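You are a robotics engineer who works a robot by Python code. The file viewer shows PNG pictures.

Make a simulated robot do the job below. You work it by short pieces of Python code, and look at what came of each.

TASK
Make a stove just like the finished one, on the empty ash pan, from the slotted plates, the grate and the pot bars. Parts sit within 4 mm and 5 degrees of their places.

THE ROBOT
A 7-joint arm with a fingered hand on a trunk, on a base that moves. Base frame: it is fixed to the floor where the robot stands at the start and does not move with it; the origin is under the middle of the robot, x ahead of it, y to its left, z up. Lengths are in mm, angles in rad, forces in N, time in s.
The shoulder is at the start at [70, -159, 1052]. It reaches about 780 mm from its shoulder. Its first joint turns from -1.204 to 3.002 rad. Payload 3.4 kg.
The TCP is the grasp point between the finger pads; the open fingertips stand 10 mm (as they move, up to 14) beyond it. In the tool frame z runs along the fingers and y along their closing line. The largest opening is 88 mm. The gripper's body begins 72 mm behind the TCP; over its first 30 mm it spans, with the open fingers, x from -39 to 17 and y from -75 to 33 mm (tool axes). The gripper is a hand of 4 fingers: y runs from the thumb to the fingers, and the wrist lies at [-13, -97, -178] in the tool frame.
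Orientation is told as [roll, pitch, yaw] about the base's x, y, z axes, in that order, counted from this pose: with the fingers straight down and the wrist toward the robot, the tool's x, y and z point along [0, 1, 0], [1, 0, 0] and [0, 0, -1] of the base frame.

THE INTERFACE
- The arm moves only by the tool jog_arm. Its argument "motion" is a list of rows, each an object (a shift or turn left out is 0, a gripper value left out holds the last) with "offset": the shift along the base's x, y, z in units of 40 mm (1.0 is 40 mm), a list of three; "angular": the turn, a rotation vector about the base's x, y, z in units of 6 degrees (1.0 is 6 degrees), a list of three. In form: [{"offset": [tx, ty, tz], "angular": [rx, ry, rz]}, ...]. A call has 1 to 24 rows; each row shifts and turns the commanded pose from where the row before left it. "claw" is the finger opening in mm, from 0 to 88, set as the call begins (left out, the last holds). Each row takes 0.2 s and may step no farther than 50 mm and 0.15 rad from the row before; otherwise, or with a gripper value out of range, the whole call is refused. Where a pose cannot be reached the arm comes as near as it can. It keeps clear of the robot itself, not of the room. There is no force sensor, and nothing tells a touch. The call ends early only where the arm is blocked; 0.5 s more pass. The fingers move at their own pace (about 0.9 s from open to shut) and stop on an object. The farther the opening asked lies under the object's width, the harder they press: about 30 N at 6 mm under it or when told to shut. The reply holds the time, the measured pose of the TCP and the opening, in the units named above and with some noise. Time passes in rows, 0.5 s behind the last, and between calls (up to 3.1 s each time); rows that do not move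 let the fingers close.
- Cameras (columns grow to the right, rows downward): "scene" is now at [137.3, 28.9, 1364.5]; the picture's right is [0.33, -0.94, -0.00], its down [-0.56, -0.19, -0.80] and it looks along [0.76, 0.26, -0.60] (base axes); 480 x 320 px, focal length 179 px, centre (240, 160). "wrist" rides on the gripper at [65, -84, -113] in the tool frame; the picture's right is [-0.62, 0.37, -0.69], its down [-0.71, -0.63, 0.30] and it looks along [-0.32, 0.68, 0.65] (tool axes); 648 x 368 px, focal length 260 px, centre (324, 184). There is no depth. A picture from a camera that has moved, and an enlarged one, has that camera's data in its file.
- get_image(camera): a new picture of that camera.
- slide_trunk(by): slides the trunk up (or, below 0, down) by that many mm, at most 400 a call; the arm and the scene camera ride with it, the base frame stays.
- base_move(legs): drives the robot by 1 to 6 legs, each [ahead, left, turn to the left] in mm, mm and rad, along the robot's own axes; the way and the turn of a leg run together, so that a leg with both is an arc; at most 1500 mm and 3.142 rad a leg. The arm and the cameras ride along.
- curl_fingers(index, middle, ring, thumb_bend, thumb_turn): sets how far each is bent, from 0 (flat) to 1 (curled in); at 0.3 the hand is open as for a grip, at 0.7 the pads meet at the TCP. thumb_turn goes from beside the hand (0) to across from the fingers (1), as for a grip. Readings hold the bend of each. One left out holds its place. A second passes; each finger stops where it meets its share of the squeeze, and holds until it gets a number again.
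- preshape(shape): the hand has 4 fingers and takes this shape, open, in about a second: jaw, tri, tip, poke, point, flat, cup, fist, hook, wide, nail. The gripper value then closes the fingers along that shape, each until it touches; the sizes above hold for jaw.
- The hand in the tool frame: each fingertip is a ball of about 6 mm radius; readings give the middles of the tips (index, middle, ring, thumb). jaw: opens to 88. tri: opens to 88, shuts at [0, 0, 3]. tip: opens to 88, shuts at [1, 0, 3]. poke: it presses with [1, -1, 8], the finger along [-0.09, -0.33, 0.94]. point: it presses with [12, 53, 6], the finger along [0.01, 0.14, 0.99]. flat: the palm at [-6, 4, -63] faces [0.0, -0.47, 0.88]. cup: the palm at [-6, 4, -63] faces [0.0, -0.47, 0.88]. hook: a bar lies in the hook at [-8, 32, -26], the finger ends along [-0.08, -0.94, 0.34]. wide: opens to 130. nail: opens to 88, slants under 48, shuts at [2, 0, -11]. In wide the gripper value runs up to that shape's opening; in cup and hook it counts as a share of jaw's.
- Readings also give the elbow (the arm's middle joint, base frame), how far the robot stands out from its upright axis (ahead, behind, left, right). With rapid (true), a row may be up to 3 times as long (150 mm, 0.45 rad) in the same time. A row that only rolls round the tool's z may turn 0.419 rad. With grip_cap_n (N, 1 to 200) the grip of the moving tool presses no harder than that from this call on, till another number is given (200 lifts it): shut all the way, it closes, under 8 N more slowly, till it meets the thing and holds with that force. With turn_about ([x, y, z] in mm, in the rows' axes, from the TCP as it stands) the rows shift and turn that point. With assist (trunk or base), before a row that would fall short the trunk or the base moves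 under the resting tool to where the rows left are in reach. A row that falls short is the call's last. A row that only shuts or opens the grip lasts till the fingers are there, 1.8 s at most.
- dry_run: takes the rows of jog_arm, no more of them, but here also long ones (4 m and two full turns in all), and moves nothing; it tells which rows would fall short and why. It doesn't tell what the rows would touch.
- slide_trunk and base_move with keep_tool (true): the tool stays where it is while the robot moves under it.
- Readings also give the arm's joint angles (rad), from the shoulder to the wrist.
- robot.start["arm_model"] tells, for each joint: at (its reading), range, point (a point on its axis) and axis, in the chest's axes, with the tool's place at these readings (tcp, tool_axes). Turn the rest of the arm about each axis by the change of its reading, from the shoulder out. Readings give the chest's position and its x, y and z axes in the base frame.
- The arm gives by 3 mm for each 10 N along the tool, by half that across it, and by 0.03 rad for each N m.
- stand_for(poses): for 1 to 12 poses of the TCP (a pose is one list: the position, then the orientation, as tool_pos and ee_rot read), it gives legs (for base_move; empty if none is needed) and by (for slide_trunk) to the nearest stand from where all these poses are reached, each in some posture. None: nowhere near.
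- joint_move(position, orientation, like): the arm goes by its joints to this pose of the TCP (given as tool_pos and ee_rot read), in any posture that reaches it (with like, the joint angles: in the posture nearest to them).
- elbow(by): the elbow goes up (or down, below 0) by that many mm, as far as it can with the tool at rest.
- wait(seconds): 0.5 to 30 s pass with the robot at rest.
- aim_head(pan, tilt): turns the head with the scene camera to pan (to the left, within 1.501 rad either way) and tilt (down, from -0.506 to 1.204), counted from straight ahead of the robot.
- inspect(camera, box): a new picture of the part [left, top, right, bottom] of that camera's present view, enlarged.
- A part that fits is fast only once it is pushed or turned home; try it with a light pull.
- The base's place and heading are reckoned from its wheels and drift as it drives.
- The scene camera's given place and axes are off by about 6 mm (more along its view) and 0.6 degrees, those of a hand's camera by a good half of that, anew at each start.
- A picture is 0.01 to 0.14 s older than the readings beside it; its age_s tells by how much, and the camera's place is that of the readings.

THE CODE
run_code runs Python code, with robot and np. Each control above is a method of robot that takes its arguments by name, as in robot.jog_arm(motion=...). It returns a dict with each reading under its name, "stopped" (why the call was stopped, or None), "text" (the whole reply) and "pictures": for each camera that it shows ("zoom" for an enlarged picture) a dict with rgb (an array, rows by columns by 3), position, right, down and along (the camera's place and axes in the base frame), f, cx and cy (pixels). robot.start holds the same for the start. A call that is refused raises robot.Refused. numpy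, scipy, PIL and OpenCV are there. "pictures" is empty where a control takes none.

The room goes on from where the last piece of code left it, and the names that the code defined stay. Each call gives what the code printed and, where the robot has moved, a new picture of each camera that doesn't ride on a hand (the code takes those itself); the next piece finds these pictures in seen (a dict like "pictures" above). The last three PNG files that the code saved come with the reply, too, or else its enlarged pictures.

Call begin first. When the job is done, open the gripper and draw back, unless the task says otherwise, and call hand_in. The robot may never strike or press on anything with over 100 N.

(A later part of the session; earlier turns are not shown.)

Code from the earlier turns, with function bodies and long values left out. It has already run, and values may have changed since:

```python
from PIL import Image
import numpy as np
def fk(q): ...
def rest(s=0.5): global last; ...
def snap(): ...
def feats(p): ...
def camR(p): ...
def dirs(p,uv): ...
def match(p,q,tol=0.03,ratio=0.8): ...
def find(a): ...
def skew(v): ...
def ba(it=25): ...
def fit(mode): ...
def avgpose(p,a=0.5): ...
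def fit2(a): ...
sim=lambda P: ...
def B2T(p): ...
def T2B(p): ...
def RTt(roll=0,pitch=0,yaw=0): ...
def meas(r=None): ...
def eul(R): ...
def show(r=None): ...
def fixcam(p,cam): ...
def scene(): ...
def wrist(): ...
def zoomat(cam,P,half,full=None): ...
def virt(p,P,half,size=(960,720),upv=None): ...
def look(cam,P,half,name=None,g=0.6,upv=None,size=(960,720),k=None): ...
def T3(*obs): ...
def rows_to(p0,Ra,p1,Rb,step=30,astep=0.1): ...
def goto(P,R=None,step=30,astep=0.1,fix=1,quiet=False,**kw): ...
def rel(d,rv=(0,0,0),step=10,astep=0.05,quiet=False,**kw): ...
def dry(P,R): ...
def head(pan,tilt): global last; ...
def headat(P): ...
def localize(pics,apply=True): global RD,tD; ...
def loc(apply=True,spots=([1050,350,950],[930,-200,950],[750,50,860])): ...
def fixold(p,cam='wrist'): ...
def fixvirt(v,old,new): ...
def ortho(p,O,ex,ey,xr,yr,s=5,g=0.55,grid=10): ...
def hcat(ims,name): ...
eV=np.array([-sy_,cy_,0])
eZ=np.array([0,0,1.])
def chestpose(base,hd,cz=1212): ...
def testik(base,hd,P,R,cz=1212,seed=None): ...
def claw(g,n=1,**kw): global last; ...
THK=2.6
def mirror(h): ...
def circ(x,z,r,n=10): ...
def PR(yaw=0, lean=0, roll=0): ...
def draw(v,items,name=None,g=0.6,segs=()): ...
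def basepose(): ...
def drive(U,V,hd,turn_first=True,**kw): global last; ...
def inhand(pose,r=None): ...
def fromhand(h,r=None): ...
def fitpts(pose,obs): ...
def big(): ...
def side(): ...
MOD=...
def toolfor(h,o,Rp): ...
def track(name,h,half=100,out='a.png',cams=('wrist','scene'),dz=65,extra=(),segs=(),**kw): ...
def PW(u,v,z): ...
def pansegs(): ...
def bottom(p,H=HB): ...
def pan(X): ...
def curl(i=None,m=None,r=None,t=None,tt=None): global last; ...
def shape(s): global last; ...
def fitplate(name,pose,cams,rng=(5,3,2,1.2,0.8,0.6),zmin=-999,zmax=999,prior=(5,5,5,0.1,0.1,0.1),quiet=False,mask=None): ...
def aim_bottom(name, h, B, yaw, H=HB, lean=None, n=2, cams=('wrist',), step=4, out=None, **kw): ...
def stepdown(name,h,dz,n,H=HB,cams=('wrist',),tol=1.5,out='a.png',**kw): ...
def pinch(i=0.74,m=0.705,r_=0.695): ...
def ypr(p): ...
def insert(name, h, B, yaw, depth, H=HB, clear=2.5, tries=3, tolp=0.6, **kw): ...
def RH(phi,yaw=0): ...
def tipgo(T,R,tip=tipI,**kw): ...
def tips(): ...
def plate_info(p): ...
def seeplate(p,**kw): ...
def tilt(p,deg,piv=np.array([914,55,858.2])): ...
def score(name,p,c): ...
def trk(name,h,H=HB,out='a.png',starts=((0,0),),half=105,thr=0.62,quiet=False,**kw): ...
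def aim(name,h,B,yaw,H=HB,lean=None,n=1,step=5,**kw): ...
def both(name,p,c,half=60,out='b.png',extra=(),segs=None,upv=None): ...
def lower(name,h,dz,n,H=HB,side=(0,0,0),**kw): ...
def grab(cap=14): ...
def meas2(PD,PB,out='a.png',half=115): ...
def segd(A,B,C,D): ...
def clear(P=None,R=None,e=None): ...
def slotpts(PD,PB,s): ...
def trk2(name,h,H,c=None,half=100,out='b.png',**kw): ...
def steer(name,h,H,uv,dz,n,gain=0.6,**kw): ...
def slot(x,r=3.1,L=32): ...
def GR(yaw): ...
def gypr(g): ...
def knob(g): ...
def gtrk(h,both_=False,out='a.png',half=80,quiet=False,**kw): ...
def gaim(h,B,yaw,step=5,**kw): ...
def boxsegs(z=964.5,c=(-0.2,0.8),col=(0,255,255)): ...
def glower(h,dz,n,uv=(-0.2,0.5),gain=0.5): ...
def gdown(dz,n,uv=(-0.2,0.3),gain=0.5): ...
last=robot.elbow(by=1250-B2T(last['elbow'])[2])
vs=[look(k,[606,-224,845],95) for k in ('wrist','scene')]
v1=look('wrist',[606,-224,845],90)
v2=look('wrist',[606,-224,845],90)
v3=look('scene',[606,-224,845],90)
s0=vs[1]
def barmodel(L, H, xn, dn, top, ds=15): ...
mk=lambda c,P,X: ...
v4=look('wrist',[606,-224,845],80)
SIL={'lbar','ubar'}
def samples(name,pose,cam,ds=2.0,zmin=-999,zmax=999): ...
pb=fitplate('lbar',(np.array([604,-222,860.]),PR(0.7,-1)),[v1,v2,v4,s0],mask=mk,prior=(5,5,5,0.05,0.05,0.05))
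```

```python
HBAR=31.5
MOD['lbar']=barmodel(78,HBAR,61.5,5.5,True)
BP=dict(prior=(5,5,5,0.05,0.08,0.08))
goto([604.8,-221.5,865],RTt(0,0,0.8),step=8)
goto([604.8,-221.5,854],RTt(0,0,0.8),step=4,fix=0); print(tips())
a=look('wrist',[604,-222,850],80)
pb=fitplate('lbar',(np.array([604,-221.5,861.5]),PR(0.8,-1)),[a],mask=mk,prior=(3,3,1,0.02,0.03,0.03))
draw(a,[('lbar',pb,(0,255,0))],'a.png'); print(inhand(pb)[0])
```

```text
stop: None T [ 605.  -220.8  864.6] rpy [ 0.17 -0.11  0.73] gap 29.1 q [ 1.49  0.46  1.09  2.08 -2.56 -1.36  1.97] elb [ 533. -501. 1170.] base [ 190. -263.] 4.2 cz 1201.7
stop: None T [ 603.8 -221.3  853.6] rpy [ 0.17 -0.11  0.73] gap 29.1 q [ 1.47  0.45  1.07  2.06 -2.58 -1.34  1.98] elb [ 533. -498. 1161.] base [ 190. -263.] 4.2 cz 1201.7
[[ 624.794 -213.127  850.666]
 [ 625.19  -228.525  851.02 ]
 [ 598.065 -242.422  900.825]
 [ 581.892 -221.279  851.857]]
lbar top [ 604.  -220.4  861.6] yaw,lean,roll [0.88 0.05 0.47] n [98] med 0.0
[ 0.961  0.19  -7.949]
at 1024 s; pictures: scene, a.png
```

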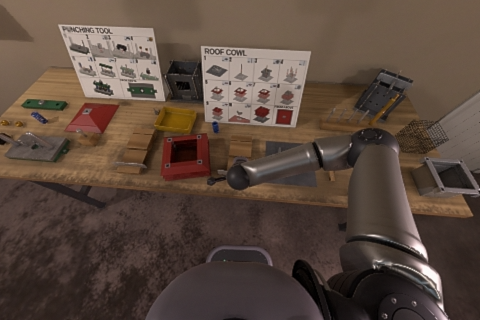

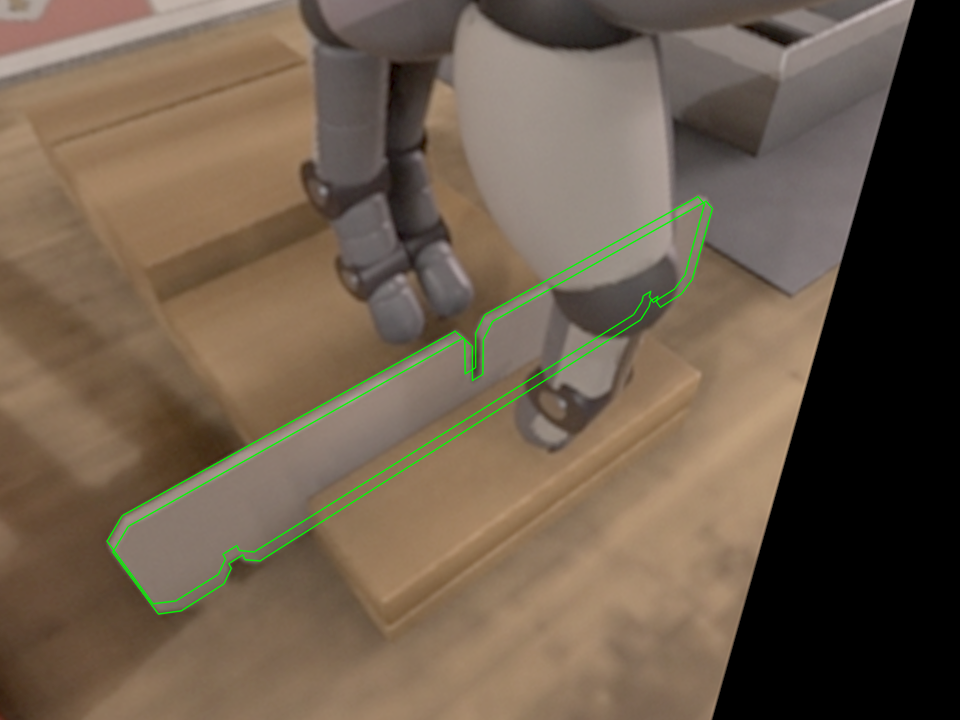

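```python
rel([1.3,0.4,0],quiet=True)
grab()
a=look('wrist',[604,-222,850],80)
pb=fitplate('lbar',pb,[a],mask=mk,prior=(3,3,1,0.02,0.05,0.03)); hb=inhand(pb)
rel([0,0,6],step=3)
pb,hb=trk('lbar',hb,H=HBAR,half=80,out=None,prior=(2,2,2,0.05,0.15,0.1))
rel([0,0,24],step=4); print(last['fingertips'])
pb,hb=trk('lbar',hb,H=HBAR,half=80,prior=(2,2,2,0.05,0.15,0.1))
```

```text
grip [[6.7, 1.0, 3.3], [-7.3, 1.9, 1.8], [-20.5, -7.8, -50.6], [1.1, -2.8, 1.0]] [0.71, 0.71, 0.98, 0.72, 1.0]
lbar top [ 601.9 -221.8  861.8] yaw,lean,roll [ 0.63 -4.55  0.93] n [109] med 0.11
stop: None T [ 605.3 -223.2  860.8] rpy [0.06 0.   0.73] gap 0.0 q [ 1.49  0.46  1.08  2.06 -2.57 -1.34  1.97] elb [ 535. -496. 1167.] base [ 190. -263.] 4.2 cz 1201.7
  score 0.74 top [ 605.1 -221.9  862.2] ypr [-2.4 -7.4  1.5] hand [ 1.4 -0.2 -1.4] [-3.2 -7.4  1.5] bottom [ 609.1 -221.2  830.9]
stop: None T [ 605.  -221.9  883.5] rpy [-0.23 -0.06  0.85] gap 0.0 q [ 1.54  0.47  1.11  2.11 -2.5  -1.37  1.95] elb [ 535. -500. 1183.] base [ 190. -263.] 4.2 cz 1201.7
[[6.7, 1.0, 3.3], [-7.6, 1.3, 1.8], [-20.5, -7.8, -50.6], [-1.1, -3.5, 1.4]]
  score 0.89 top [ 600.6 -222.1  889.4] ypr [ 2.7 -6.6  2.1] hand [-0.2 -4.3 -5.9] [ 1.8 -6.5  2.4] bottom [ 604.2 -220.8  858.1]
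at 1032 s; pictures: scene, a.png
```

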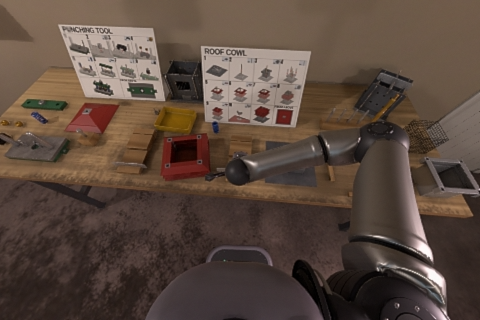

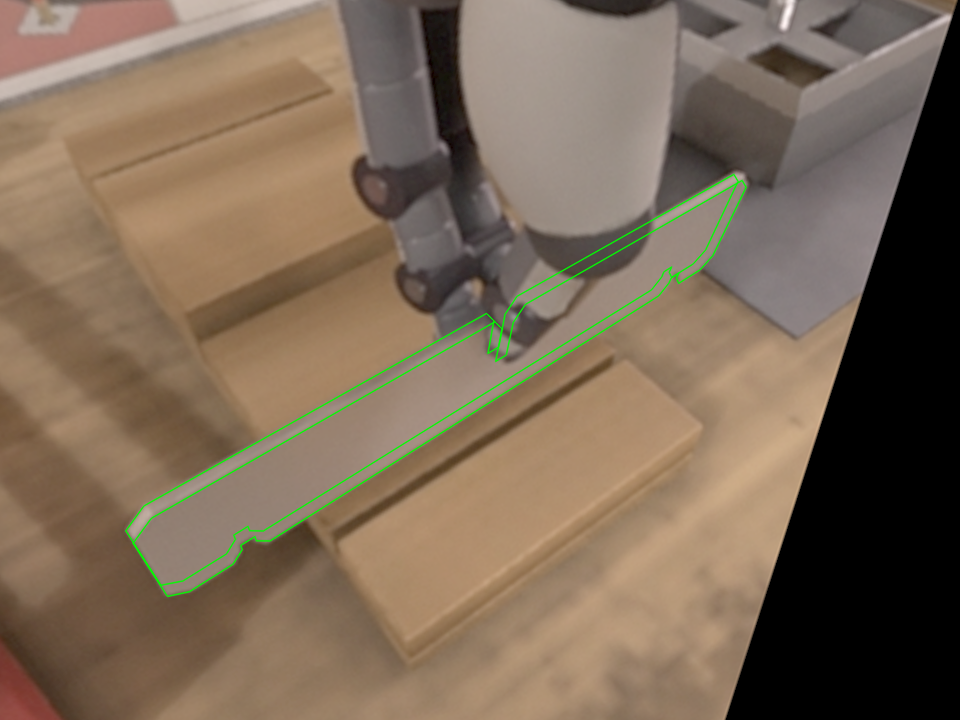

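```python
BK=dict(H=HBAR,half=80,prior=(2,2,2,0.05,0.15,0.1))
rest(3); pb,hb=trk('lbar',hb,out=None,**BK); print(last['fingertips'])
rel([0,0,15],step=15,quiet=True); rel([0,0,-15],step=15,quiet=True); rel([0,15,0],step=15,quiet=True); rel([0,-15,0],step=15,quiet=True)
pb,hb=trk('lbar',hb,out=None,**BK); print(last['fingertips'])
p,R=meas(); v=look('wrist',p,25); w=look('wrist',p-[0,0,10],80)
hcat([draw(v,[]),draw(w,[('lbar',pb,(0,255,0))])],'b.png')
```

```text
score 0.90 top [ 600.2 -222.   889.8] ypr [ 2.8 -6.6  2.3] hand [-0.3 -4.7 -6.3] [ 2.  -6.6  2.6] bottom [ 603.8 -220.5  858.6]
[[6.7, 1.0, 3.3], [-7.6, 1.3, 1.8], [-20.5, -7.8, -50.6], [-1.1, -3.5, 1.4]]
  score 0.89 top [ 597.8 -221.2  890.2] ypr [ 3.1 -7.   2.3] hand [-0.1 -4.4 -6.5] [ 2.1 -7.   2.5] bottom [ 601.6 -219.7  858.9]
[[6.7, 1.0, 3.3], [-7.6, 1.3, 1.8], [-20.5, -7.8, -50.6], [-1.1, -3.5, 1.4]]
at 1038 s; pictures: scene, b.png
```

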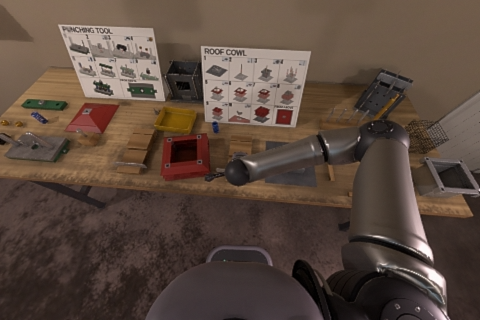

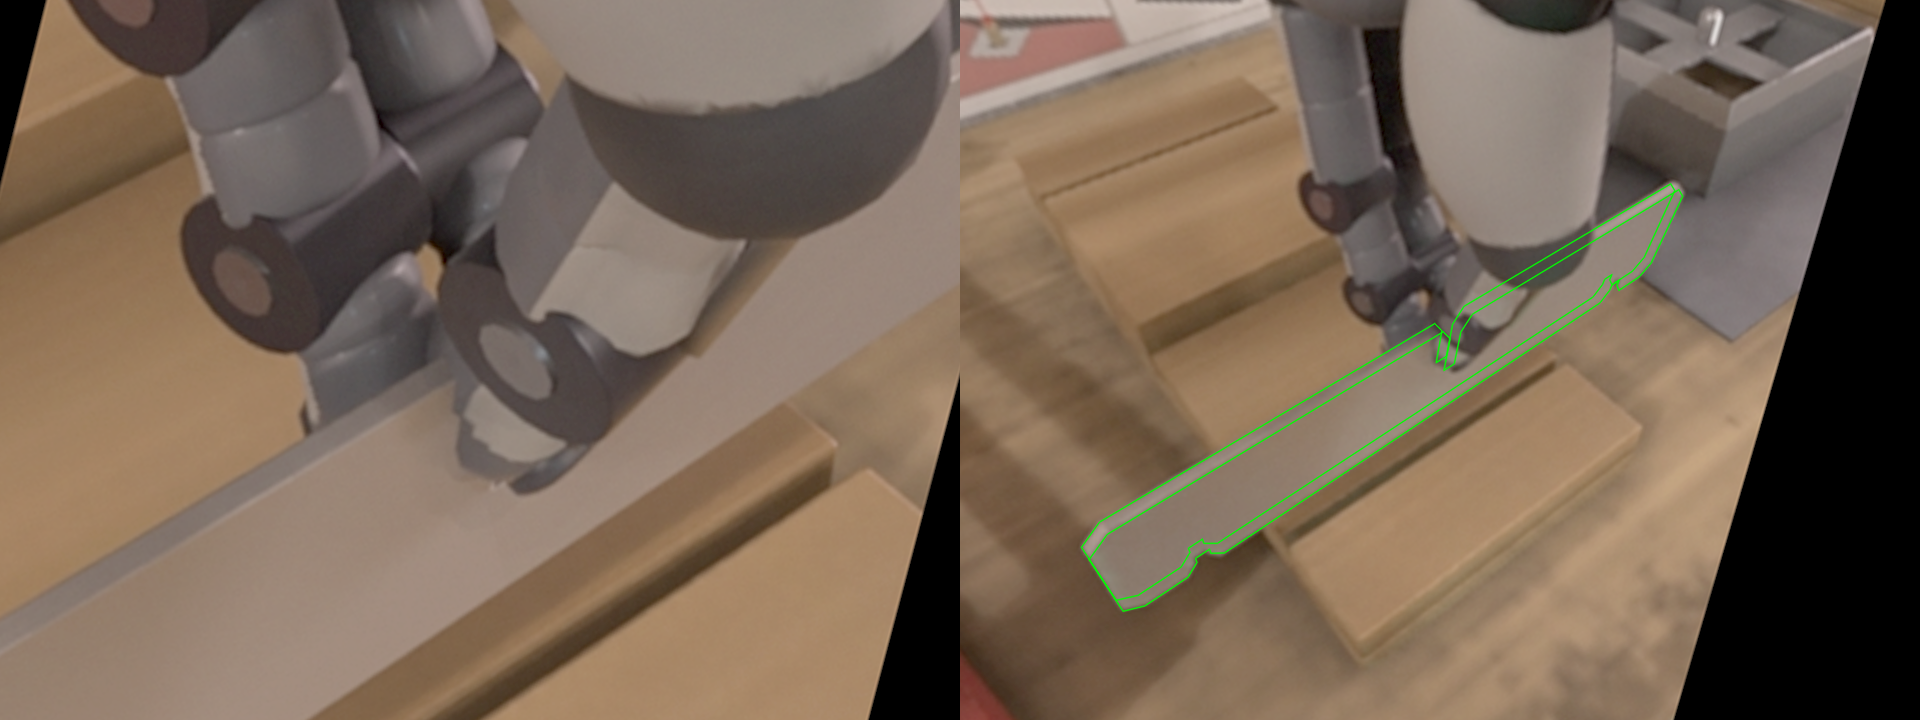

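```python
rel([0,0,125],step=15)
pb,hb=trk('lbar',hb,out=None,**BK)
drive(470,85,20)
headat(PW(0,0,900)); loc(); show()
pb,hb=trk('lbar',hb,**BK)
bp,bh=basepose()
testik(bp,np.degrees(bh),PW(0,0,975),RTt(0,6,-1))
print(dry(PW(0,0,1005),RTt(0,6,-1)))
```

```text
stop: None T [ 605.8 -221.2 1007.9] rpy [-0.17 -0.06  0.85] gap 0.0 q [ 1.83  0.54  1.28  2.23 -2.13 -1.45  1.83] elb [ 523. -514. 1256.] base [ 190. -263.] 4.2 cz 1201.7
  score 0.87 top [ 601.1 -221.3 1013.7] ypr [ 3.  -7.4  2. ] hand [-0.  -4.7 -5.8] [ 2.2 -7.3  2.1] bottom [ 605.1 -220.   982.5]
stop: None T [ 866.4  235.  1007.7] rpy [-0.23  0.   16.72] gap 0.0 q [ 1.83  0.54  1.28  2.23 -2.13 -1.45  1.83] elb [ 869.  -72. 1259.] base [480.  80.] 19.9 cz 1200.2
localize: dyaw 0.08 deg, d 2.4 1.1; inliers 387 of 631, med 0.40
stop: None T [ 868.1  235.8 1008.2] rpy [-0.23  0.   16.79] gap 0.0 q [ 1.83  0.54  1.28  2.23 -2.13 -1.45  1.83] elb [ 871.  -71. 1259.] base [483.  80.] 20.0 cz 1200.2
  score 0.71 top [ 857.3  248.3 1017.3] ypr [-11.3 -15.  -28.5] hand [15.1 -6.8 -9.2] [-28.2 -14.9 -28.3] bottom [861.4 232.2 990.6]
[482.738  80.262] 20.00300055721916 [1058.5   79.6  975. ] err 0.0 [ 1.56  0.99  1.42  1.81 -2.14 -1.25  1.32] elb [ 844. -188. 1207.] wr [ 981.   68. 1162.]
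every row is in reach
at 1046 s; pictures: scene, a.png
```

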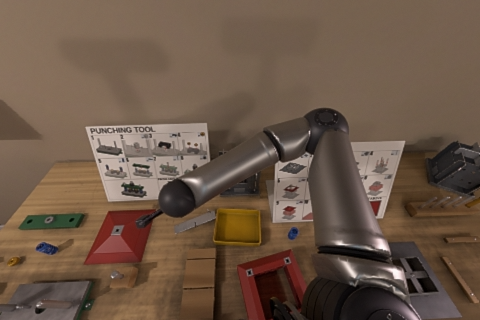

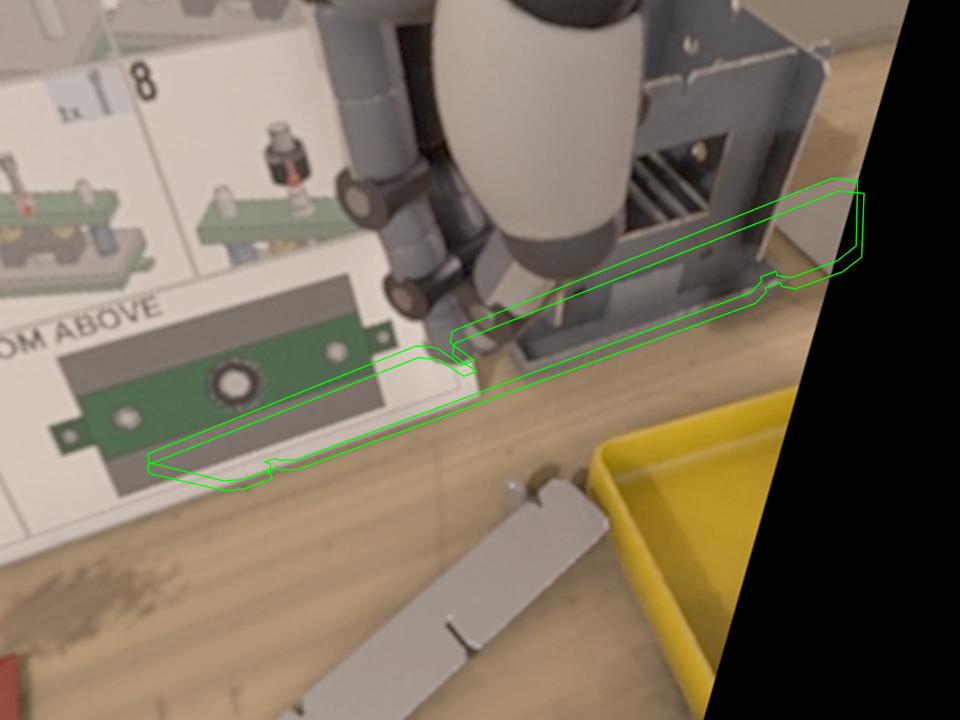

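```python
print(last['fingertips'])
claw(30)
headat([860,240,830])
vs=[look(k,[865,240,828],120) for k in ('wrist','scene')]
hcat([draw(v,[]) for v in vs],'b.png')
print(list(MOD.keys()))
```

```text
[[7.0, -0.2, 2.3], [-7.9, 0.2, 1.5], [-20.7, -10.9, -48.2], [0.1, 0.0, -0.6]]
['door', 'back', 'side', 'grate', 'lbar']
at 1048 s; pictures: scene, b.png
```

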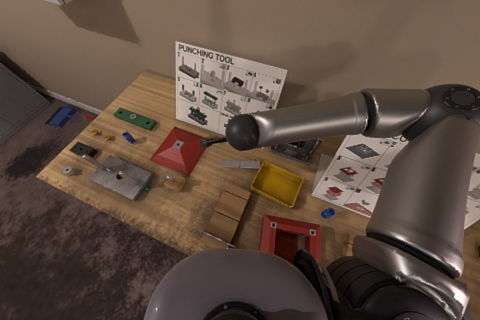

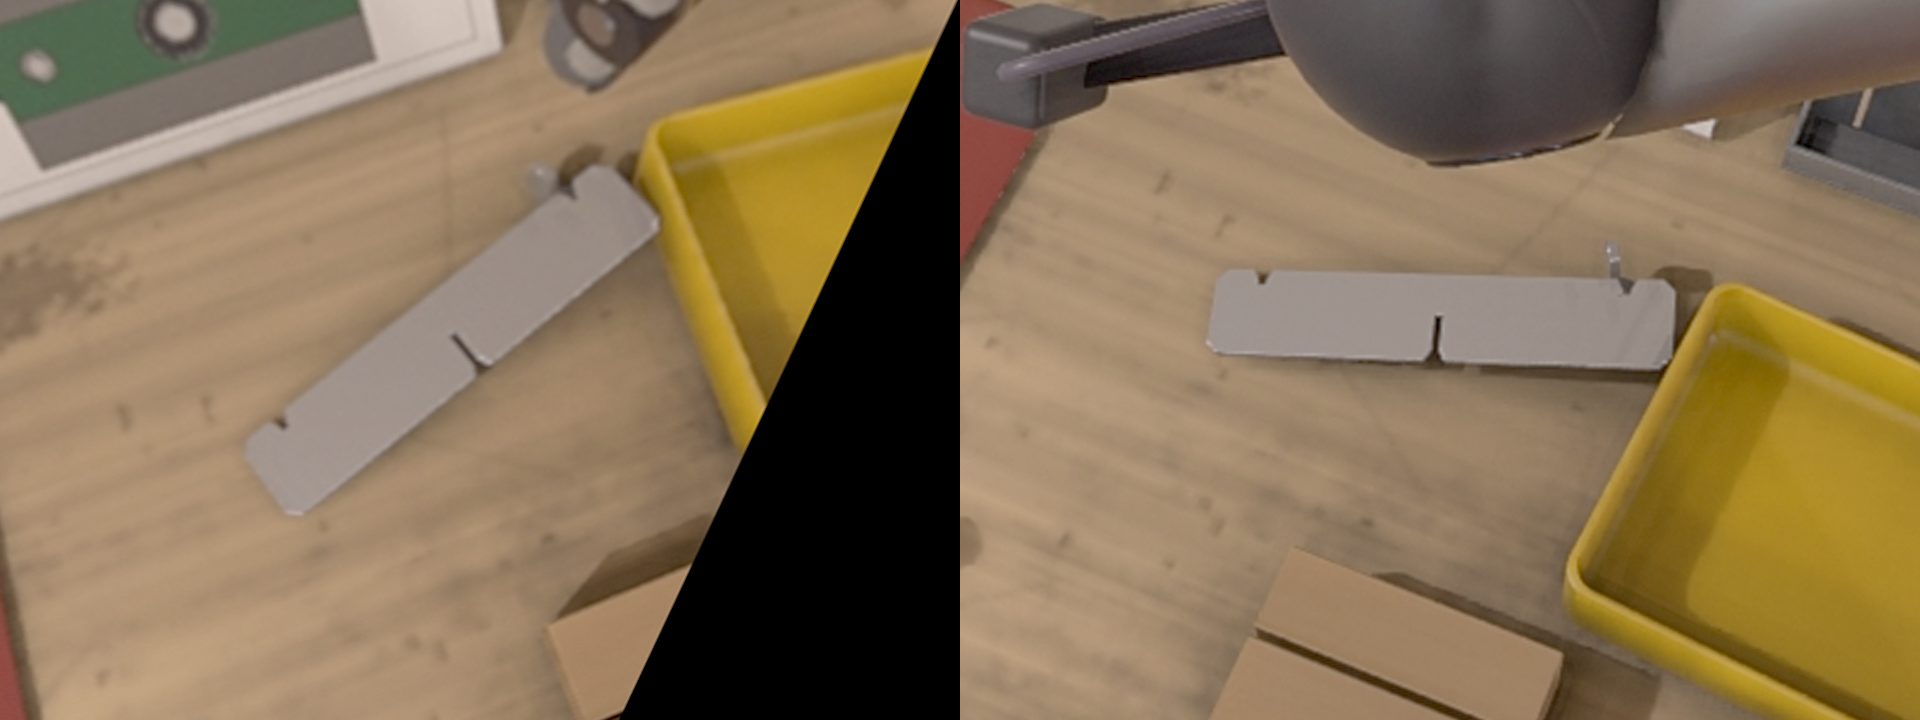

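```python
a,b=vs
for pa,pb_ in [((280,420),(303,283)),((571,194),(668,292)),((454,336),(478,317)),((294,515),(252,350)),((656,224),(708,364))]:
    print(T3((a,*pa),(b,*pb_)))
obs=[(a,(61.5,-26),(280,420)),(b,(61.5,-26),(303,283)),(a,(-61.5,-26),(571,194)),(b,(-61.5,-26),(668,292)),(a,(0,-15),(454,336)),(b,(0,-15),(478,317)),(a,(76,-2),(294,515)),(b,(76,-2),(252,350)),(a,(-76,-2),(656,224)),(b,(-76,-2),(708,364))]
pf=fitpts((np.array([850,250,828.]),GR(22)),obs); print(pf[0],gypr(pf))
pf=fitplate('lbar',pf,vs,quiet=True,rng=(3,2,1,.6)); print(pf[0],gypr(pf))
for y,z in [(78,0),(78,-31.5),(0,0),(0,-31.5),(-78,0),(-78,-31.5)]: print(y,z,(pf[0]+pf[1]@[0,y,z]).round(1))
hcat([draw(v,[('lbar',pf,(0,255,0))]) for v in vs],'b.png')
import os,glob
print(len(glob.glob('*.png')), sorted(glob.glob('*.png'))[:10]); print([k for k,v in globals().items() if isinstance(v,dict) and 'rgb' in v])
```

```text
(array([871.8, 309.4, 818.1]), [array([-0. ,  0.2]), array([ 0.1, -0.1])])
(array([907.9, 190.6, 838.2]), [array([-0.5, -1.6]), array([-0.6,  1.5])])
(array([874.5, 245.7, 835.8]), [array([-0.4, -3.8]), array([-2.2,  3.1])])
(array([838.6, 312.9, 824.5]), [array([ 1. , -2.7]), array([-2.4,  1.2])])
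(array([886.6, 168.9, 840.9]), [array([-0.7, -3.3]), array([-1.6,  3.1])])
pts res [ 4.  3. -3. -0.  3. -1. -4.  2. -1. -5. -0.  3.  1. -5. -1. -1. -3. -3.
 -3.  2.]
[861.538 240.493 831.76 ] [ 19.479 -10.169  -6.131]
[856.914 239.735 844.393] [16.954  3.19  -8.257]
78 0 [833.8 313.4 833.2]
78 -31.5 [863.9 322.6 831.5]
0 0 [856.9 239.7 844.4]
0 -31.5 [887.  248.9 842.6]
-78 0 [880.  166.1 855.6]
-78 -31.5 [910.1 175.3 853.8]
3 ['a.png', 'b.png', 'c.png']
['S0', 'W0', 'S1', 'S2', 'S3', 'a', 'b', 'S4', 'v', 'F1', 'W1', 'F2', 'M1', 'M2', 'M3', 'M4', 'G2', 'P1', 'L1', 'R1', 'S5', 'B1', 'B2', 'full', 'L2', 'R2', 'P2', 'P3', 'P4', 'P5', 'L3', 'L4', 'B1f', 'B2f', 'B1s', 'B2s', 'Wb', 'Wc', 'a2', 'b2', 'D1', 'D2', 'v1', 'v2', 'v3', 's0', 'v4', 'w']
at 1048 s; pictures: b.png
```

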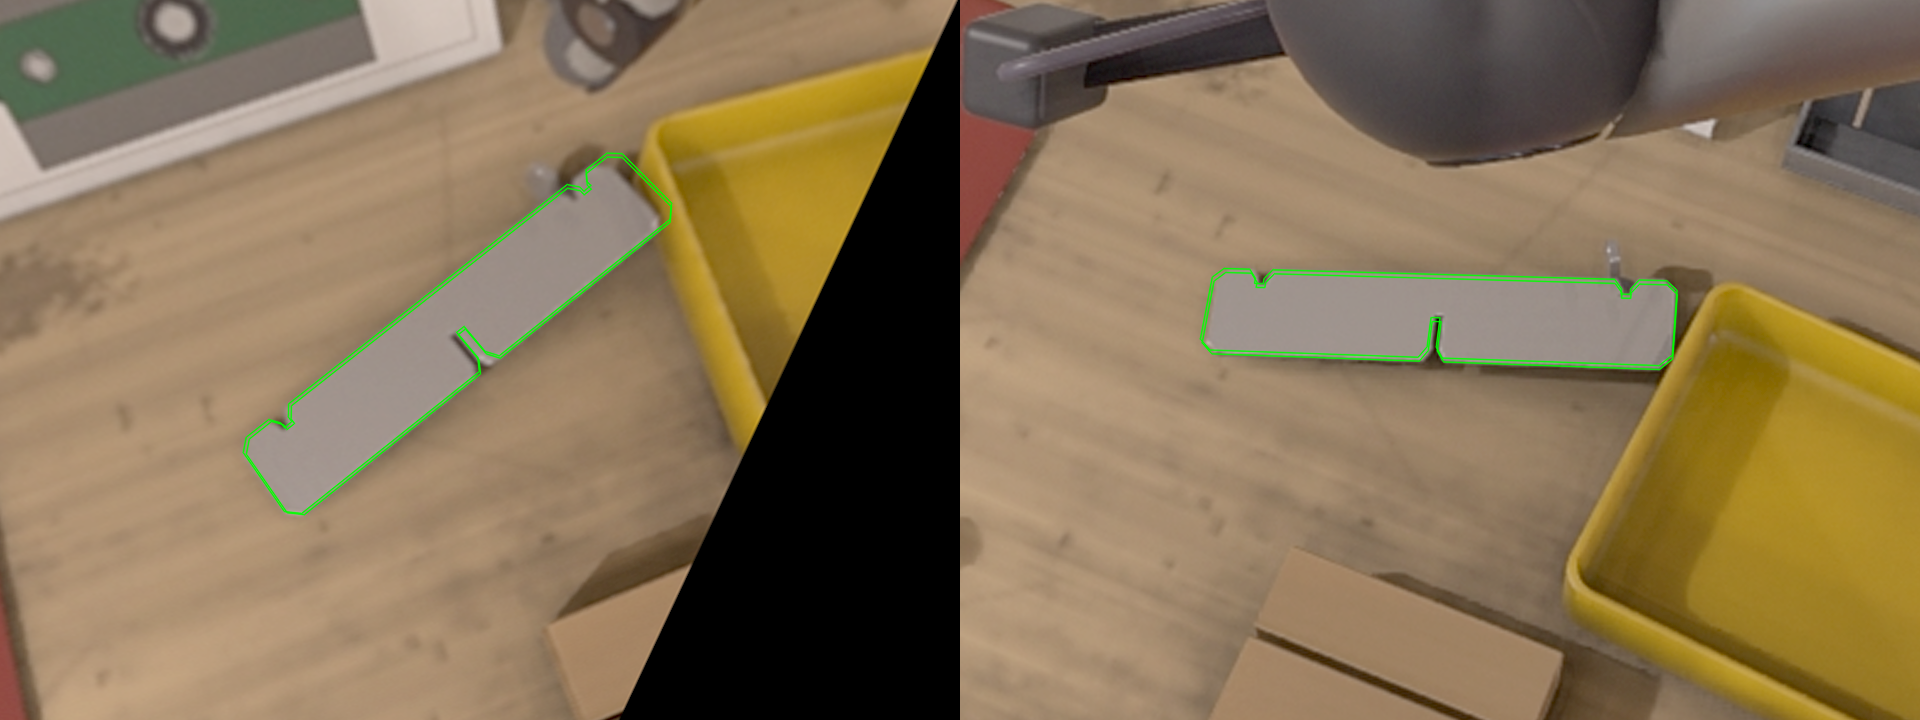

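```python
claw(48)
goto([872,243,905],RTt(0,0,19),step=20,fix=0); rest(0.5)
w1=look('wrist',[876,243,830],90)
goto([875,235,900],RTt(0,0,70),step=20,astep=0.12,fix=0); rest(0.5)
w2=look('wrist',[876,243,830],90); s1=look('scene',[876,243,830],90)
hcat([draw(v,[]) for v in (w1,w2)],'b.png'); draw(s1,[],'a.png'); clear()
```

```text
stop: None T [873.7 241.9 905.2] rpy [-0.23  0.23 19.03] gap 46.3 q [ 1.66  0.46  1.08  2.12 -2.41 -1.31  1.93] elb [ 878.  -50. 1210.] base [483.  80.] 20.0 cz 1200.2
stop: None T [873.1 236.  899.3] rpy [ 0.11 -0.34 70.19] gap 46.3 q [ 1.86  0.6   0.81  2.08 -2.39 -0.48  1.13] elb [ 867.  -96. 1252.] base [483.  80.] 20.0 cz 1201.0
  wrist [ 853.  139. 1077.] elb [ 868.  -93. 1251.] forearm-board [185, 185, 286, 248] cam-board [313, 260, 358, 271] cam [ 774.  152. 1026.]
at 1054 s; pictures: scene, b.png, a.png
```

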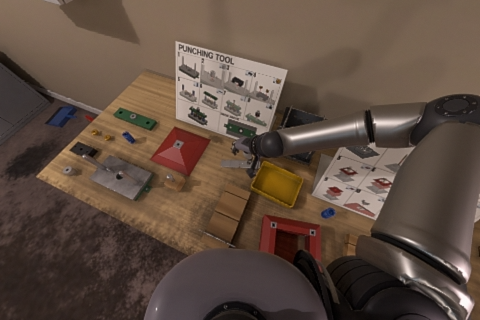

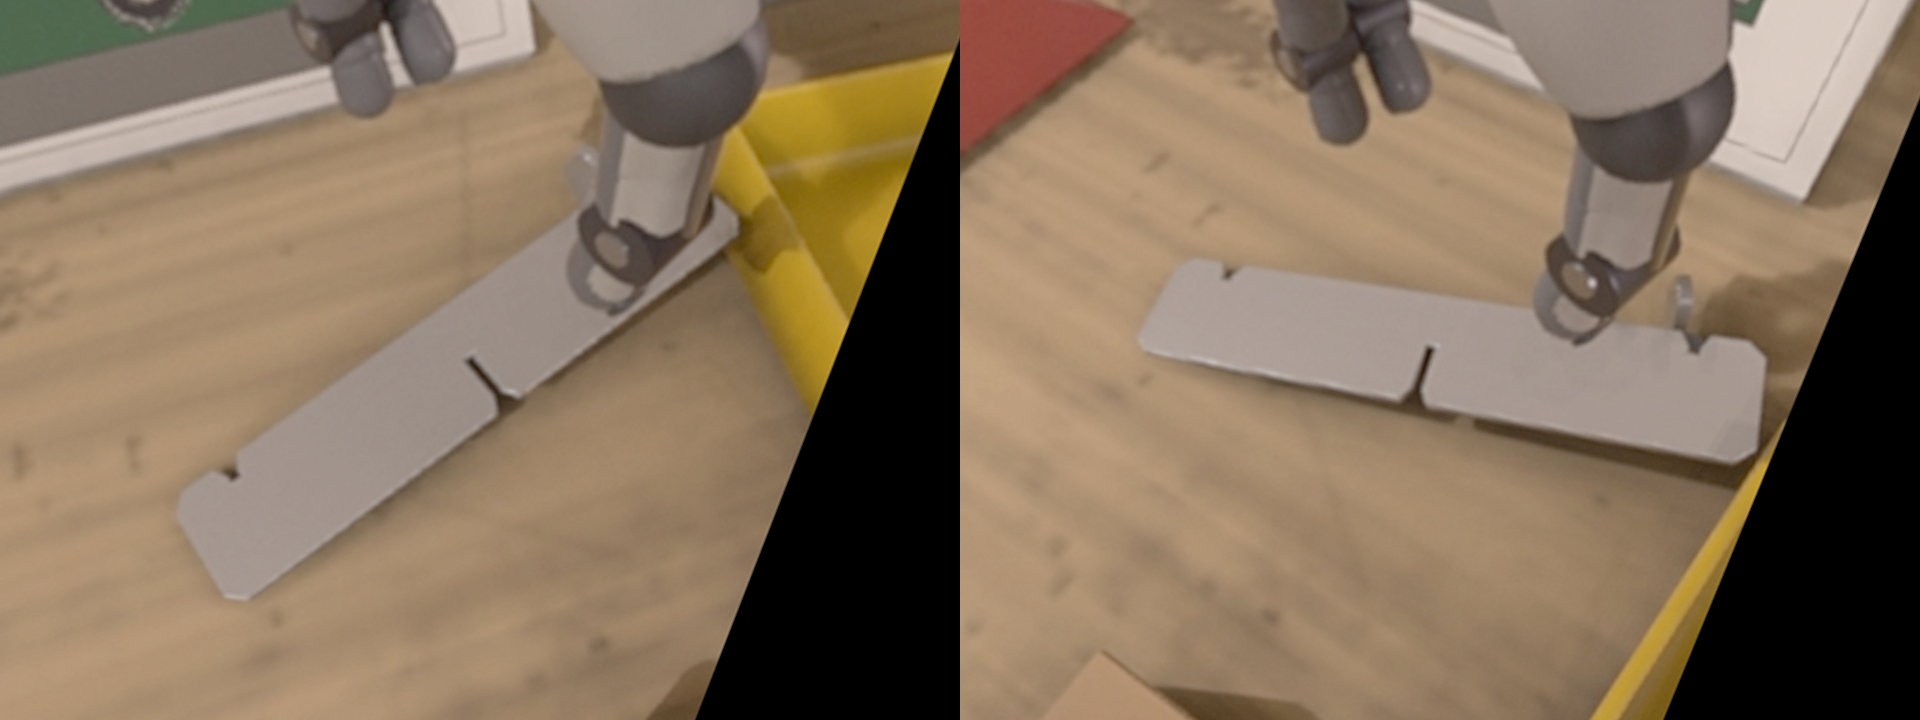

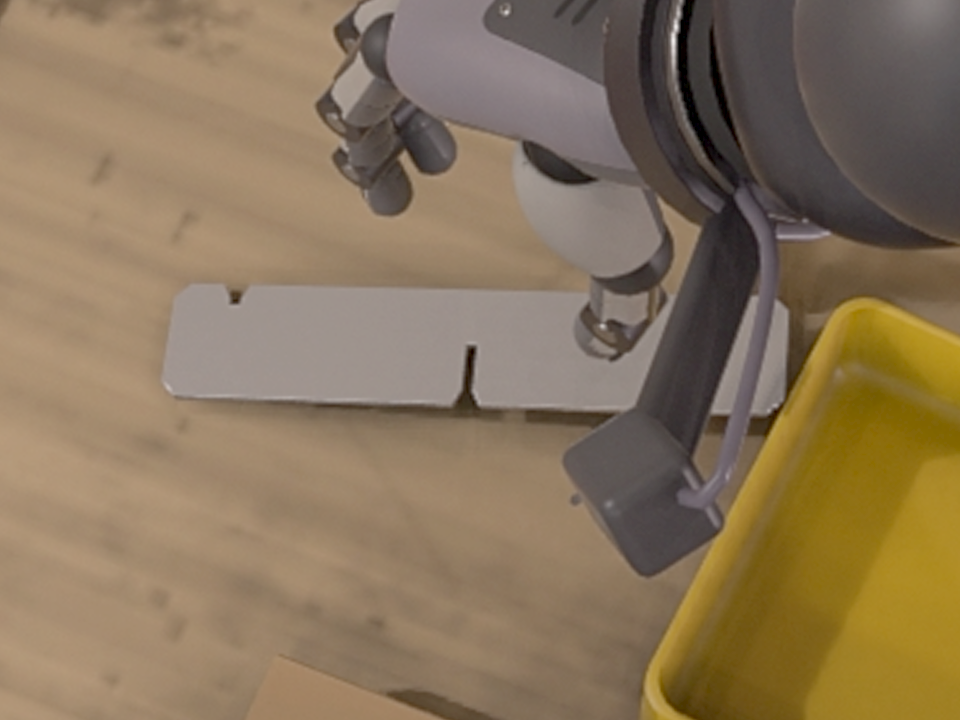

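```python
print('lnotch',T3((w1,234,477),(w2,268,277),(s1,235,303)))
print('slot end',T3((w1,468,358),(w2,471,347),(s1,471,346)))
print('left near corner',T3((w1,236,598),(w2,186,346),(s1,168,393)))
print('right near corner',T3((w1,736,236),(w2,787,459),(s1,777,411)))
print('wing top',T3((w1,582,152),(w2,722,281),(b,652,245),(a,538,170)))
obs=[(w1,(61.5,-26),(234,477)),(w2,(61.5,-26),(268,277)),(w2,(-61.5,-26),(734,350)),(w1,(0,-15),(468,358)),(w2,(0,-15),(471,347)),(w1,(76,-2),(236,598)),(w2,(76,-2),(186,346)),(w1,(-76,-2),(736,236)),(w2,(-76,-2),(787,459)),(s1,(76,-2),(168,393)),(s1,(-76,-2),(777,411))]
pf=fitpts((np.array([861,240,830.]),GR(19)),obs); print(pf[0],gypr(pf))
pf=fitplate('lbar',pf,[w1,w2,s1],quiet=True,rng=(2,1,.6),prior=(2,2,2,.03,.03,.03)); print(pf[0],gypr(pf))
for y,z in [(78,0),(78,-31.5),(0,0),(0,-31.5),(-78,0),(-78,-31.5)]: print(y,z,(pf[0]+pf[1]@[0,y,z]).round(1))
hcat([draw(v,[('lbar',pf,(0,255,0))]) for v in (w1,w2)],'b.png')
hcat([ortho(v,pf[0]+pf[1][:,0]*1.3,-pf[1][:,1],pf[1][:,2],(-90,90),(-40,10),5).transpose(Image.FLIP_TOP_BOTTOM) if 0 else ortho(v,pf[0]+pf[1][:,0]*1.3,pf[1][:,1],pf[1][:,2],(-90,90),(-40,10),5) for v in (w1,w2)],'c.png')
```

```text
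lnotch (array([868.5, 308. , 824.2]), [array([-0.4, -2.7]), array([-0.3,  1.3]), array([-1.1,  0.8])])
slot end (array([876.9, 246.1, 832.2]), [array([-1.1, -2. ]), array([ 0.7, -0.2]), array([-1. ,  2.6])])
left near corner (array([840.9, 313.9, 819.8]), [array([ 0.1, -1.9]), array([-0.5,  1.2]), array([-0.8, -0.1])])
right near corner (array([887.3, 168.9, 838.1]), [array([-2.6, -6.5]), array([-2.4,  3.4]), array([-0.3,  3.9])])
wing top (array([915.8, 200.8, 849.3]), [array([1.2, 0.1]), array([-0.5,  1.7]), array([-1.9,  2.7]), array([-1.7, -4.5])])
pts res [ 1. -4. -3. -1. -2.  2.  2.  0. -0.  3.  2. -3. -1.  1. -3. -8. -4.  1.
  1. -0. -3.  2.]
[861.824 240.748 829.932] [ 19.077 -10.006  -7.189]
[860.66  240.845 833.765] [17.282  0.434 -8.121]
78 0 [837.6 314.6 822.7]
78 -31.5 [867.7 323.9 822.5]
0 0 [860.7 240.8 833.8]
0 -31.5 [890.7 250.2 833.5]
-78 0 [883.7 167.1 844.8]
-78 -31.5 [913.8 176.5 844.5]
at 1054 s; pictures: b.png, c.png
```

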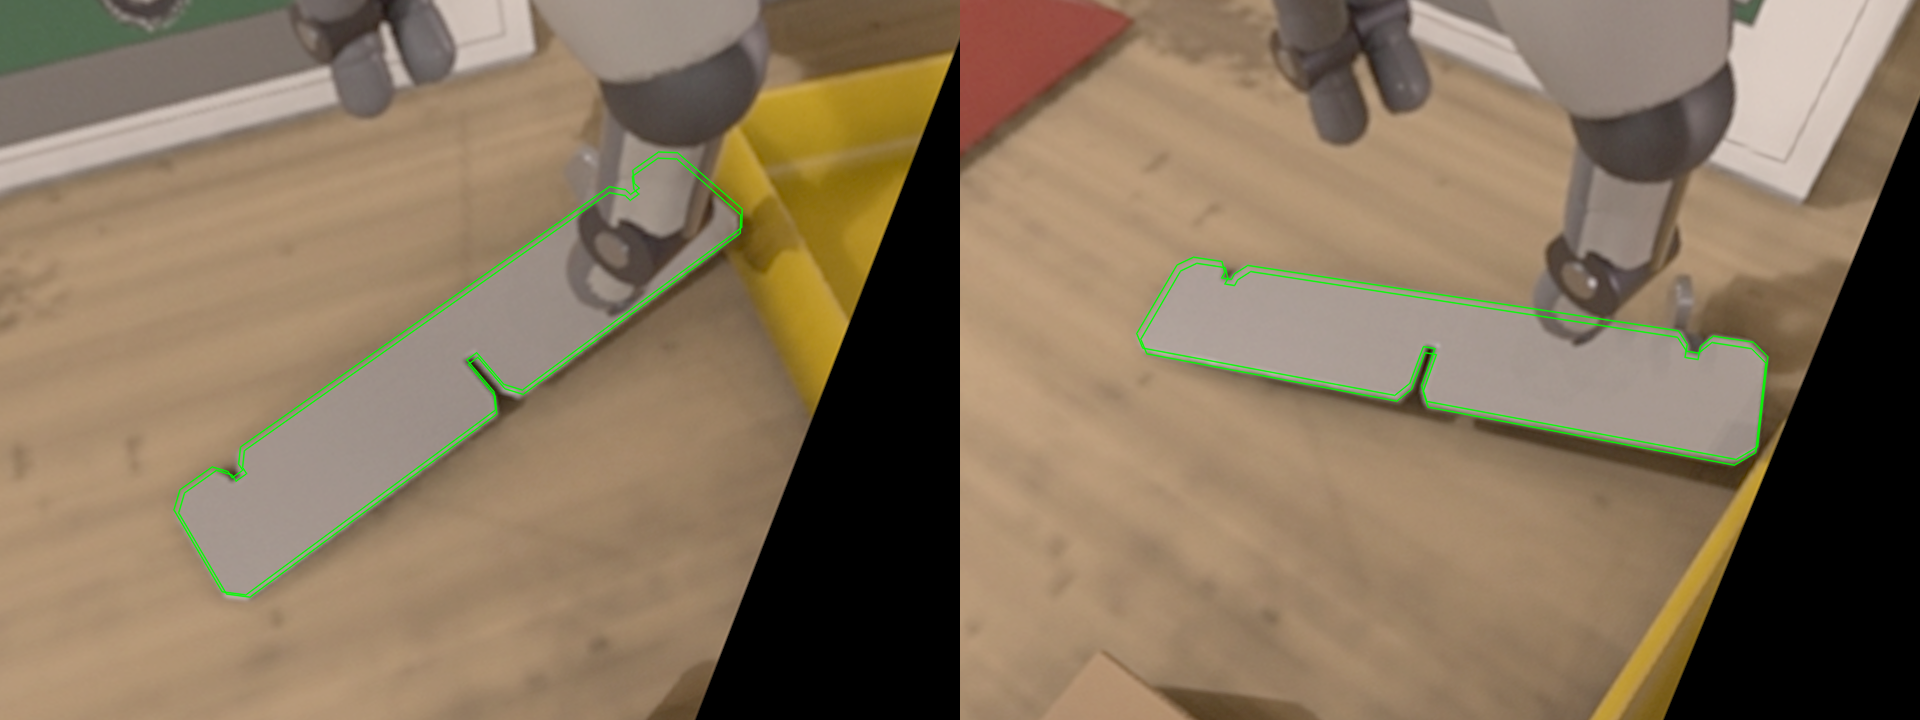

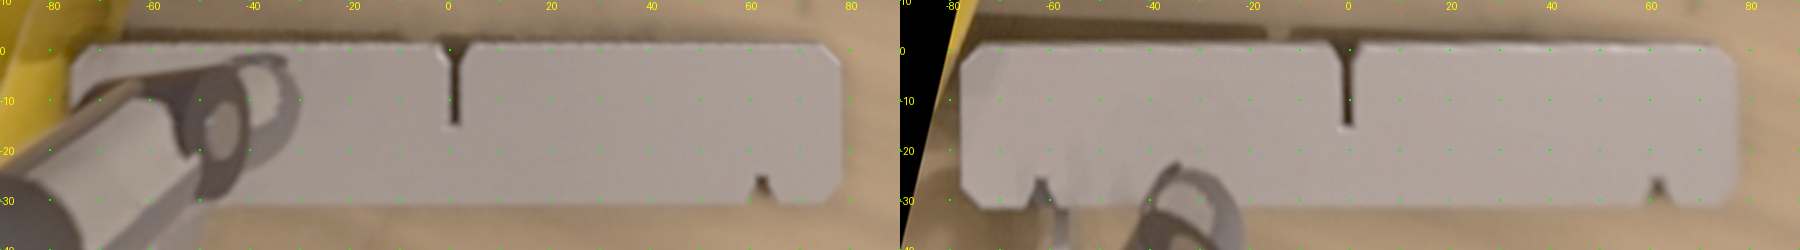

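```python
goto([878,236,885],RTt(-8,0,17.3),step=15,astep=0.1,fix=0)
claw(46)
tg=pf[0]+pf[1]@np.array([1.0,-10,-15.75]); print(tg)
goto(tg+pf[1][:,0]*20,RTt(-8,0,17.3),step=8); rest(0.3)
w3=look('wrist',[876,243,830],85)
pf2=fitplate('lbar',pf,[w1,w2,s1,w3],quiet=True,rng=(2,1,.6),prior=(2,2,2,.03,.03,.03)); print(pf2[0],gypr(pf2))
pf3=fitplate('lbar',pf,[w3],quiet=True,rng=(2,1,.6),prior=(1,2,2,.02,.02,.02)); print(pf3[0],gypr(pf3))
tg=pf2[0]+pf2[1]@np.array([1.0,-10,-15.75]); print(tg)
goto(tg,RTt(-8,0,17.3),step=4,fix=0); rest(0.3)
print([(pf2[1].T@(t-pf2[0])).round(1) for t in tips()])
w4=look('wrist',tg,45); s4=look('scene',tg,45)
hcat([draw(w4,[('lbar',pf2,(0,255,0))]),draw(s4,[('lbar',pf2,(0,255,0))])],'b.png')
```

```text
stop: None T [878.  236.2 887. ] rpy [-8.19  0.29 17.6 ] gap 46.3 q [ 1.62  0.36  1.05  2.03 -2.38 -1.41  1.9 ] elb [ 877.  -21. 1200.] base [483.  80.] 20.0 cz 1202.0
[878.615 236.212 836.048]
stop: None T [877.5 237.5 853.5] rpy [-8.08 -0.17 17.02] gap 46.4 q [ 1.56  0.31  1.01  1.96 -2.44 -1.38  1.95] elb [ 876.  -11. 1181.] base [483.  80.] 20.0 cz 1202.0
Traceback (most recent call last):
  File "code158", line 4, in <module>
    goto(tg+pf[1][:,0]*20,RTt(-8,0,17.3),step=8); rest(0.3)
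                                                  ~~~~^^^^^
  File "code11", line 8, in rest
    last=robot.wait(seconds=s); return last
Refused: 0.3 is not a number from 0.5 to 30
at 1060 s; pictures: scene
```

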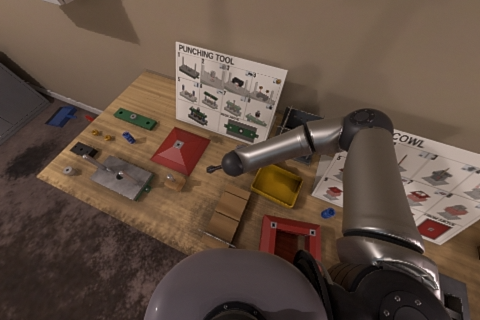

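```python
rest(0.5)
w3=look('wrist',[876,243,830],85)
pf2=fitplate('lbar',pf,[w1,w2,s1,w3],quiet=True,rng=(2,1,.6),prior=(2,2,2,.03,.03,.03)); print(pf2[0],gypr(pf2))
pf3=fitplate('lbar',pf,[w3],quiet=True,rng=(2,1,.6),prior=(1,2,2,.02,.02,.02)); print(pf3[0],gypr(pf3))
tg=pf2[0]+pf2[1]@np.array([1.0,-10,-15.75]); print(tg)
goto(tg,RTt(-8,0,17.3),step=4,fix=0); rest(0.5)
print([(pf2[1].T@(t-pf2[0])).round(1) for t in tips()])
w4=look('wrist',tg,45); s4=look('scene',tg,45)
hcat([draw(w4,[('lbar',pf2,(0,255,0))]),draw(s4,[('lbar',pf2,(0,255,0))])],'b.png')
```

```text
[860.77  241.004 833.13 ] [17.419  0.517 -8.038]
[860.11  241.351 833.509] [16.828  0.628 -8.883]
[878.74  236.411 835.376]
stop: None T [877.5 238.6 837.7] rpy [-7.51 -0.06 17.6 ] gap 46.4 q [ 1.52  0.31  0.98  1.93 -2.48 -1.35  1.96] elb [ 874.   -9. 1174.] base [483.  80.] 20.0 cz 1202.0
[array([  0.5,  -0.3, -43.8]), array([  1. , -14.8, -44.5]), array([ 50.5, -29.6,  -9.4]), array([ 0.4, -7.7, 14.6])]
at 1062 s; pictures: scene, b.png
```

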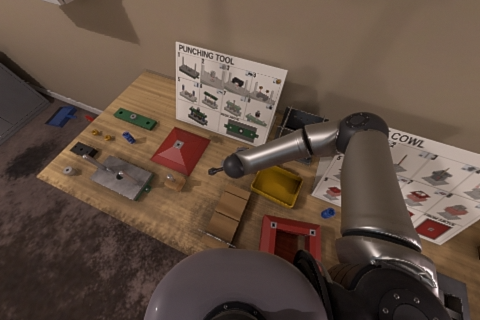

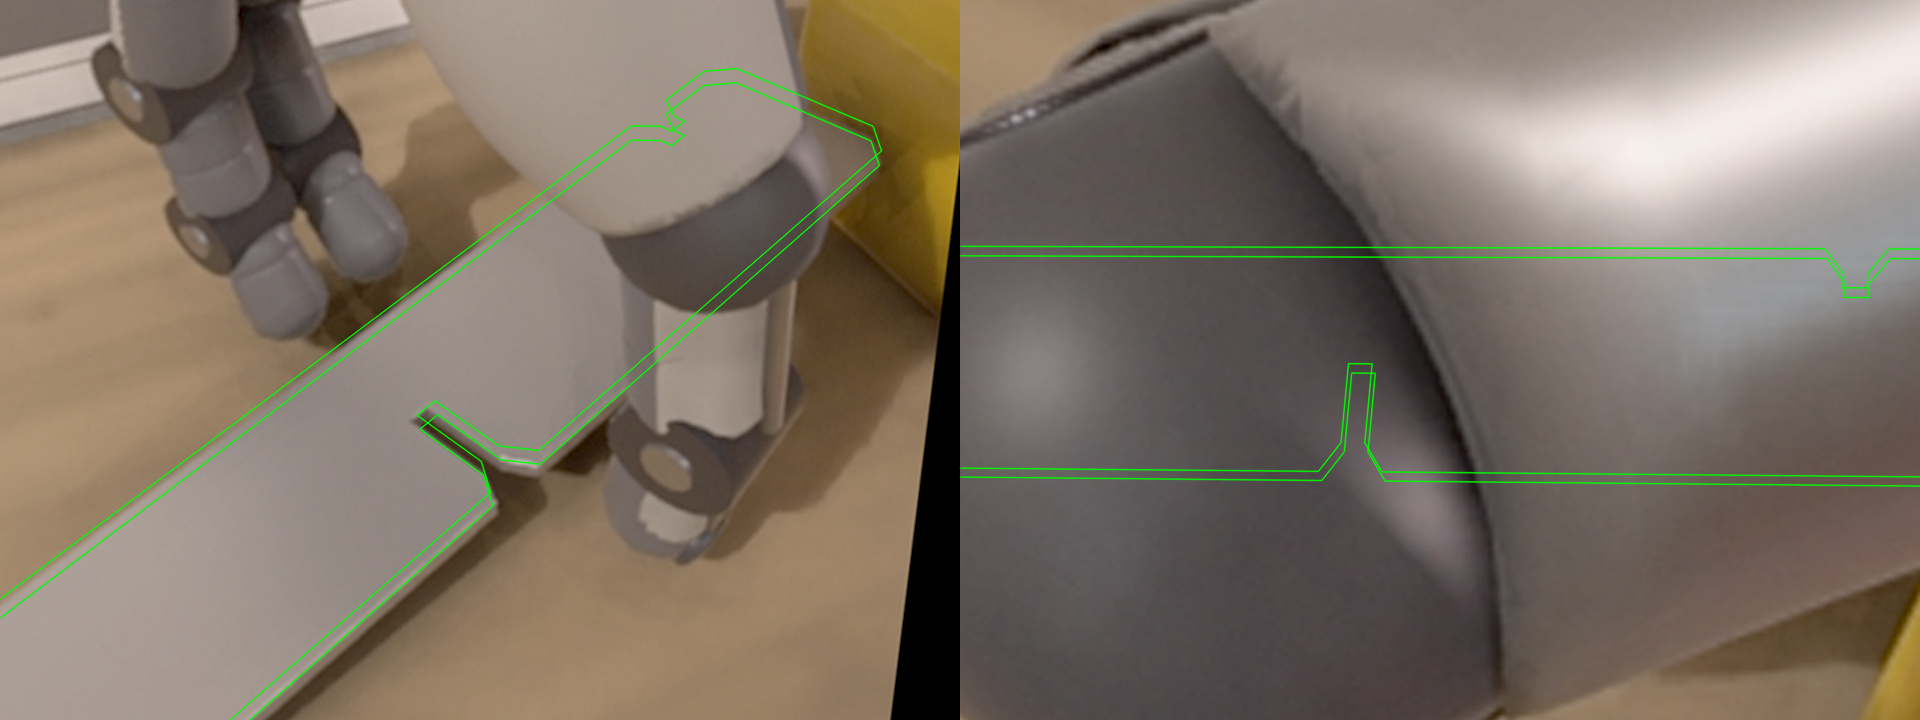

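```python
rel([0.8,-2,-3.0],step=2); rest(0.5)
w4=look('wrist',[876,243,830],80)
pf3=fitplate('lbar',pf2,[w4],quiet=True,rng=(3,2,1,.6),prior=(1,1,1,.02,.02,.02)); print(pf3[0],gypr(pf3))
print([(pf3[1].T@(t-pf3[0])).round(1) for t in tips()])
claw(38,2)
r=claw(0,3,grip_cap_n=12); rest(0.5); r=curl(r=0.97); print('grip',r['fingertips'],r['bend'])
w5=look('wrist',[876,243,830],80)
pf3=fitplate('lbar',pf3,[w5],quiet=True,rng=(3,2,1,.6),prior=(1,1,1,.02,.1,.05)); print(pf3[0],gypr(pf3))
print([(pf3[1].T@(t-pf3[0])).round(1) for t in tips()]); hf=inhand(pf3)
rel([0,0,8],step=2)
w6=look('wrist',[876,243,838],80)
pf4=fitplate('lbar',fromhand(hf),[w6],quiet=True,rng=(4,2,1,.6),prior=(1,1,1,.02,.1,.1)); print(pf4[0],gypr(pf4),last['fingertips'])
hcat([draw(w5,[('lbar',pf3,(0,255,0))]),draw(w6,[('lbar',pf4,(0,255,0))])],'b.png')
```

```text
stop: None T [879.4 235.1 836.2] rpy [-7.51 -0.06 17.6 ] gap 46.4 q [ 1.52  0.31  0.97  1.93 -2.49 -1.34  1.96] elb [ 874.  -14. 1175.] base [483.  80.] 20.0 cz 1202.0
[860.66  241.681 832.835] [17.2    0.536 -8.149]
[array([ -3.4,  -4. , -45.3]), array([ -3. , -18.5, -46. ]), array([ 46.4, -33.6, -10.9]), array([ -3.6, -11.7,  13. ])]
grip [[5.9, 5.0, 1.9], [-6.6, 7.4, 2.2], [-20.2, -6.4, -52.1], [1.4, -4.0, -0.5]] [0.71, 0.7, 0.99, 0.66, 1.0]
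[861.904 243.191 832.864] [18.642  3.878 -6.577]
[array([  0.6,  -7.3, -18.9]), array([  0.7, -19.9, -21. ]), array([ 54.2, -32.1,  -3.2]), array([  2.5, -11.5,  -9.6])]
stop: None T [879.8 236.8 841.5] rpy [-7.62 -0.11 17.71] gap 0.0 q [ 1.54  0.32  0.98  1.94 -2.48 -1.34  1.96] elb [ 875.  -12. 1179.] base [483.  80.] 20.0 cz 1202.0
[861.895 246.409 843.425] [16.712 20.489 -9.148] [[5.4, 5.5, 2.6], [-7.2, 6.5, 1.7], [-20.2, -6.4, -52.1], [1.4, -4.0, -0.5]]
at 1069 s; pictures: scene, b.png
```

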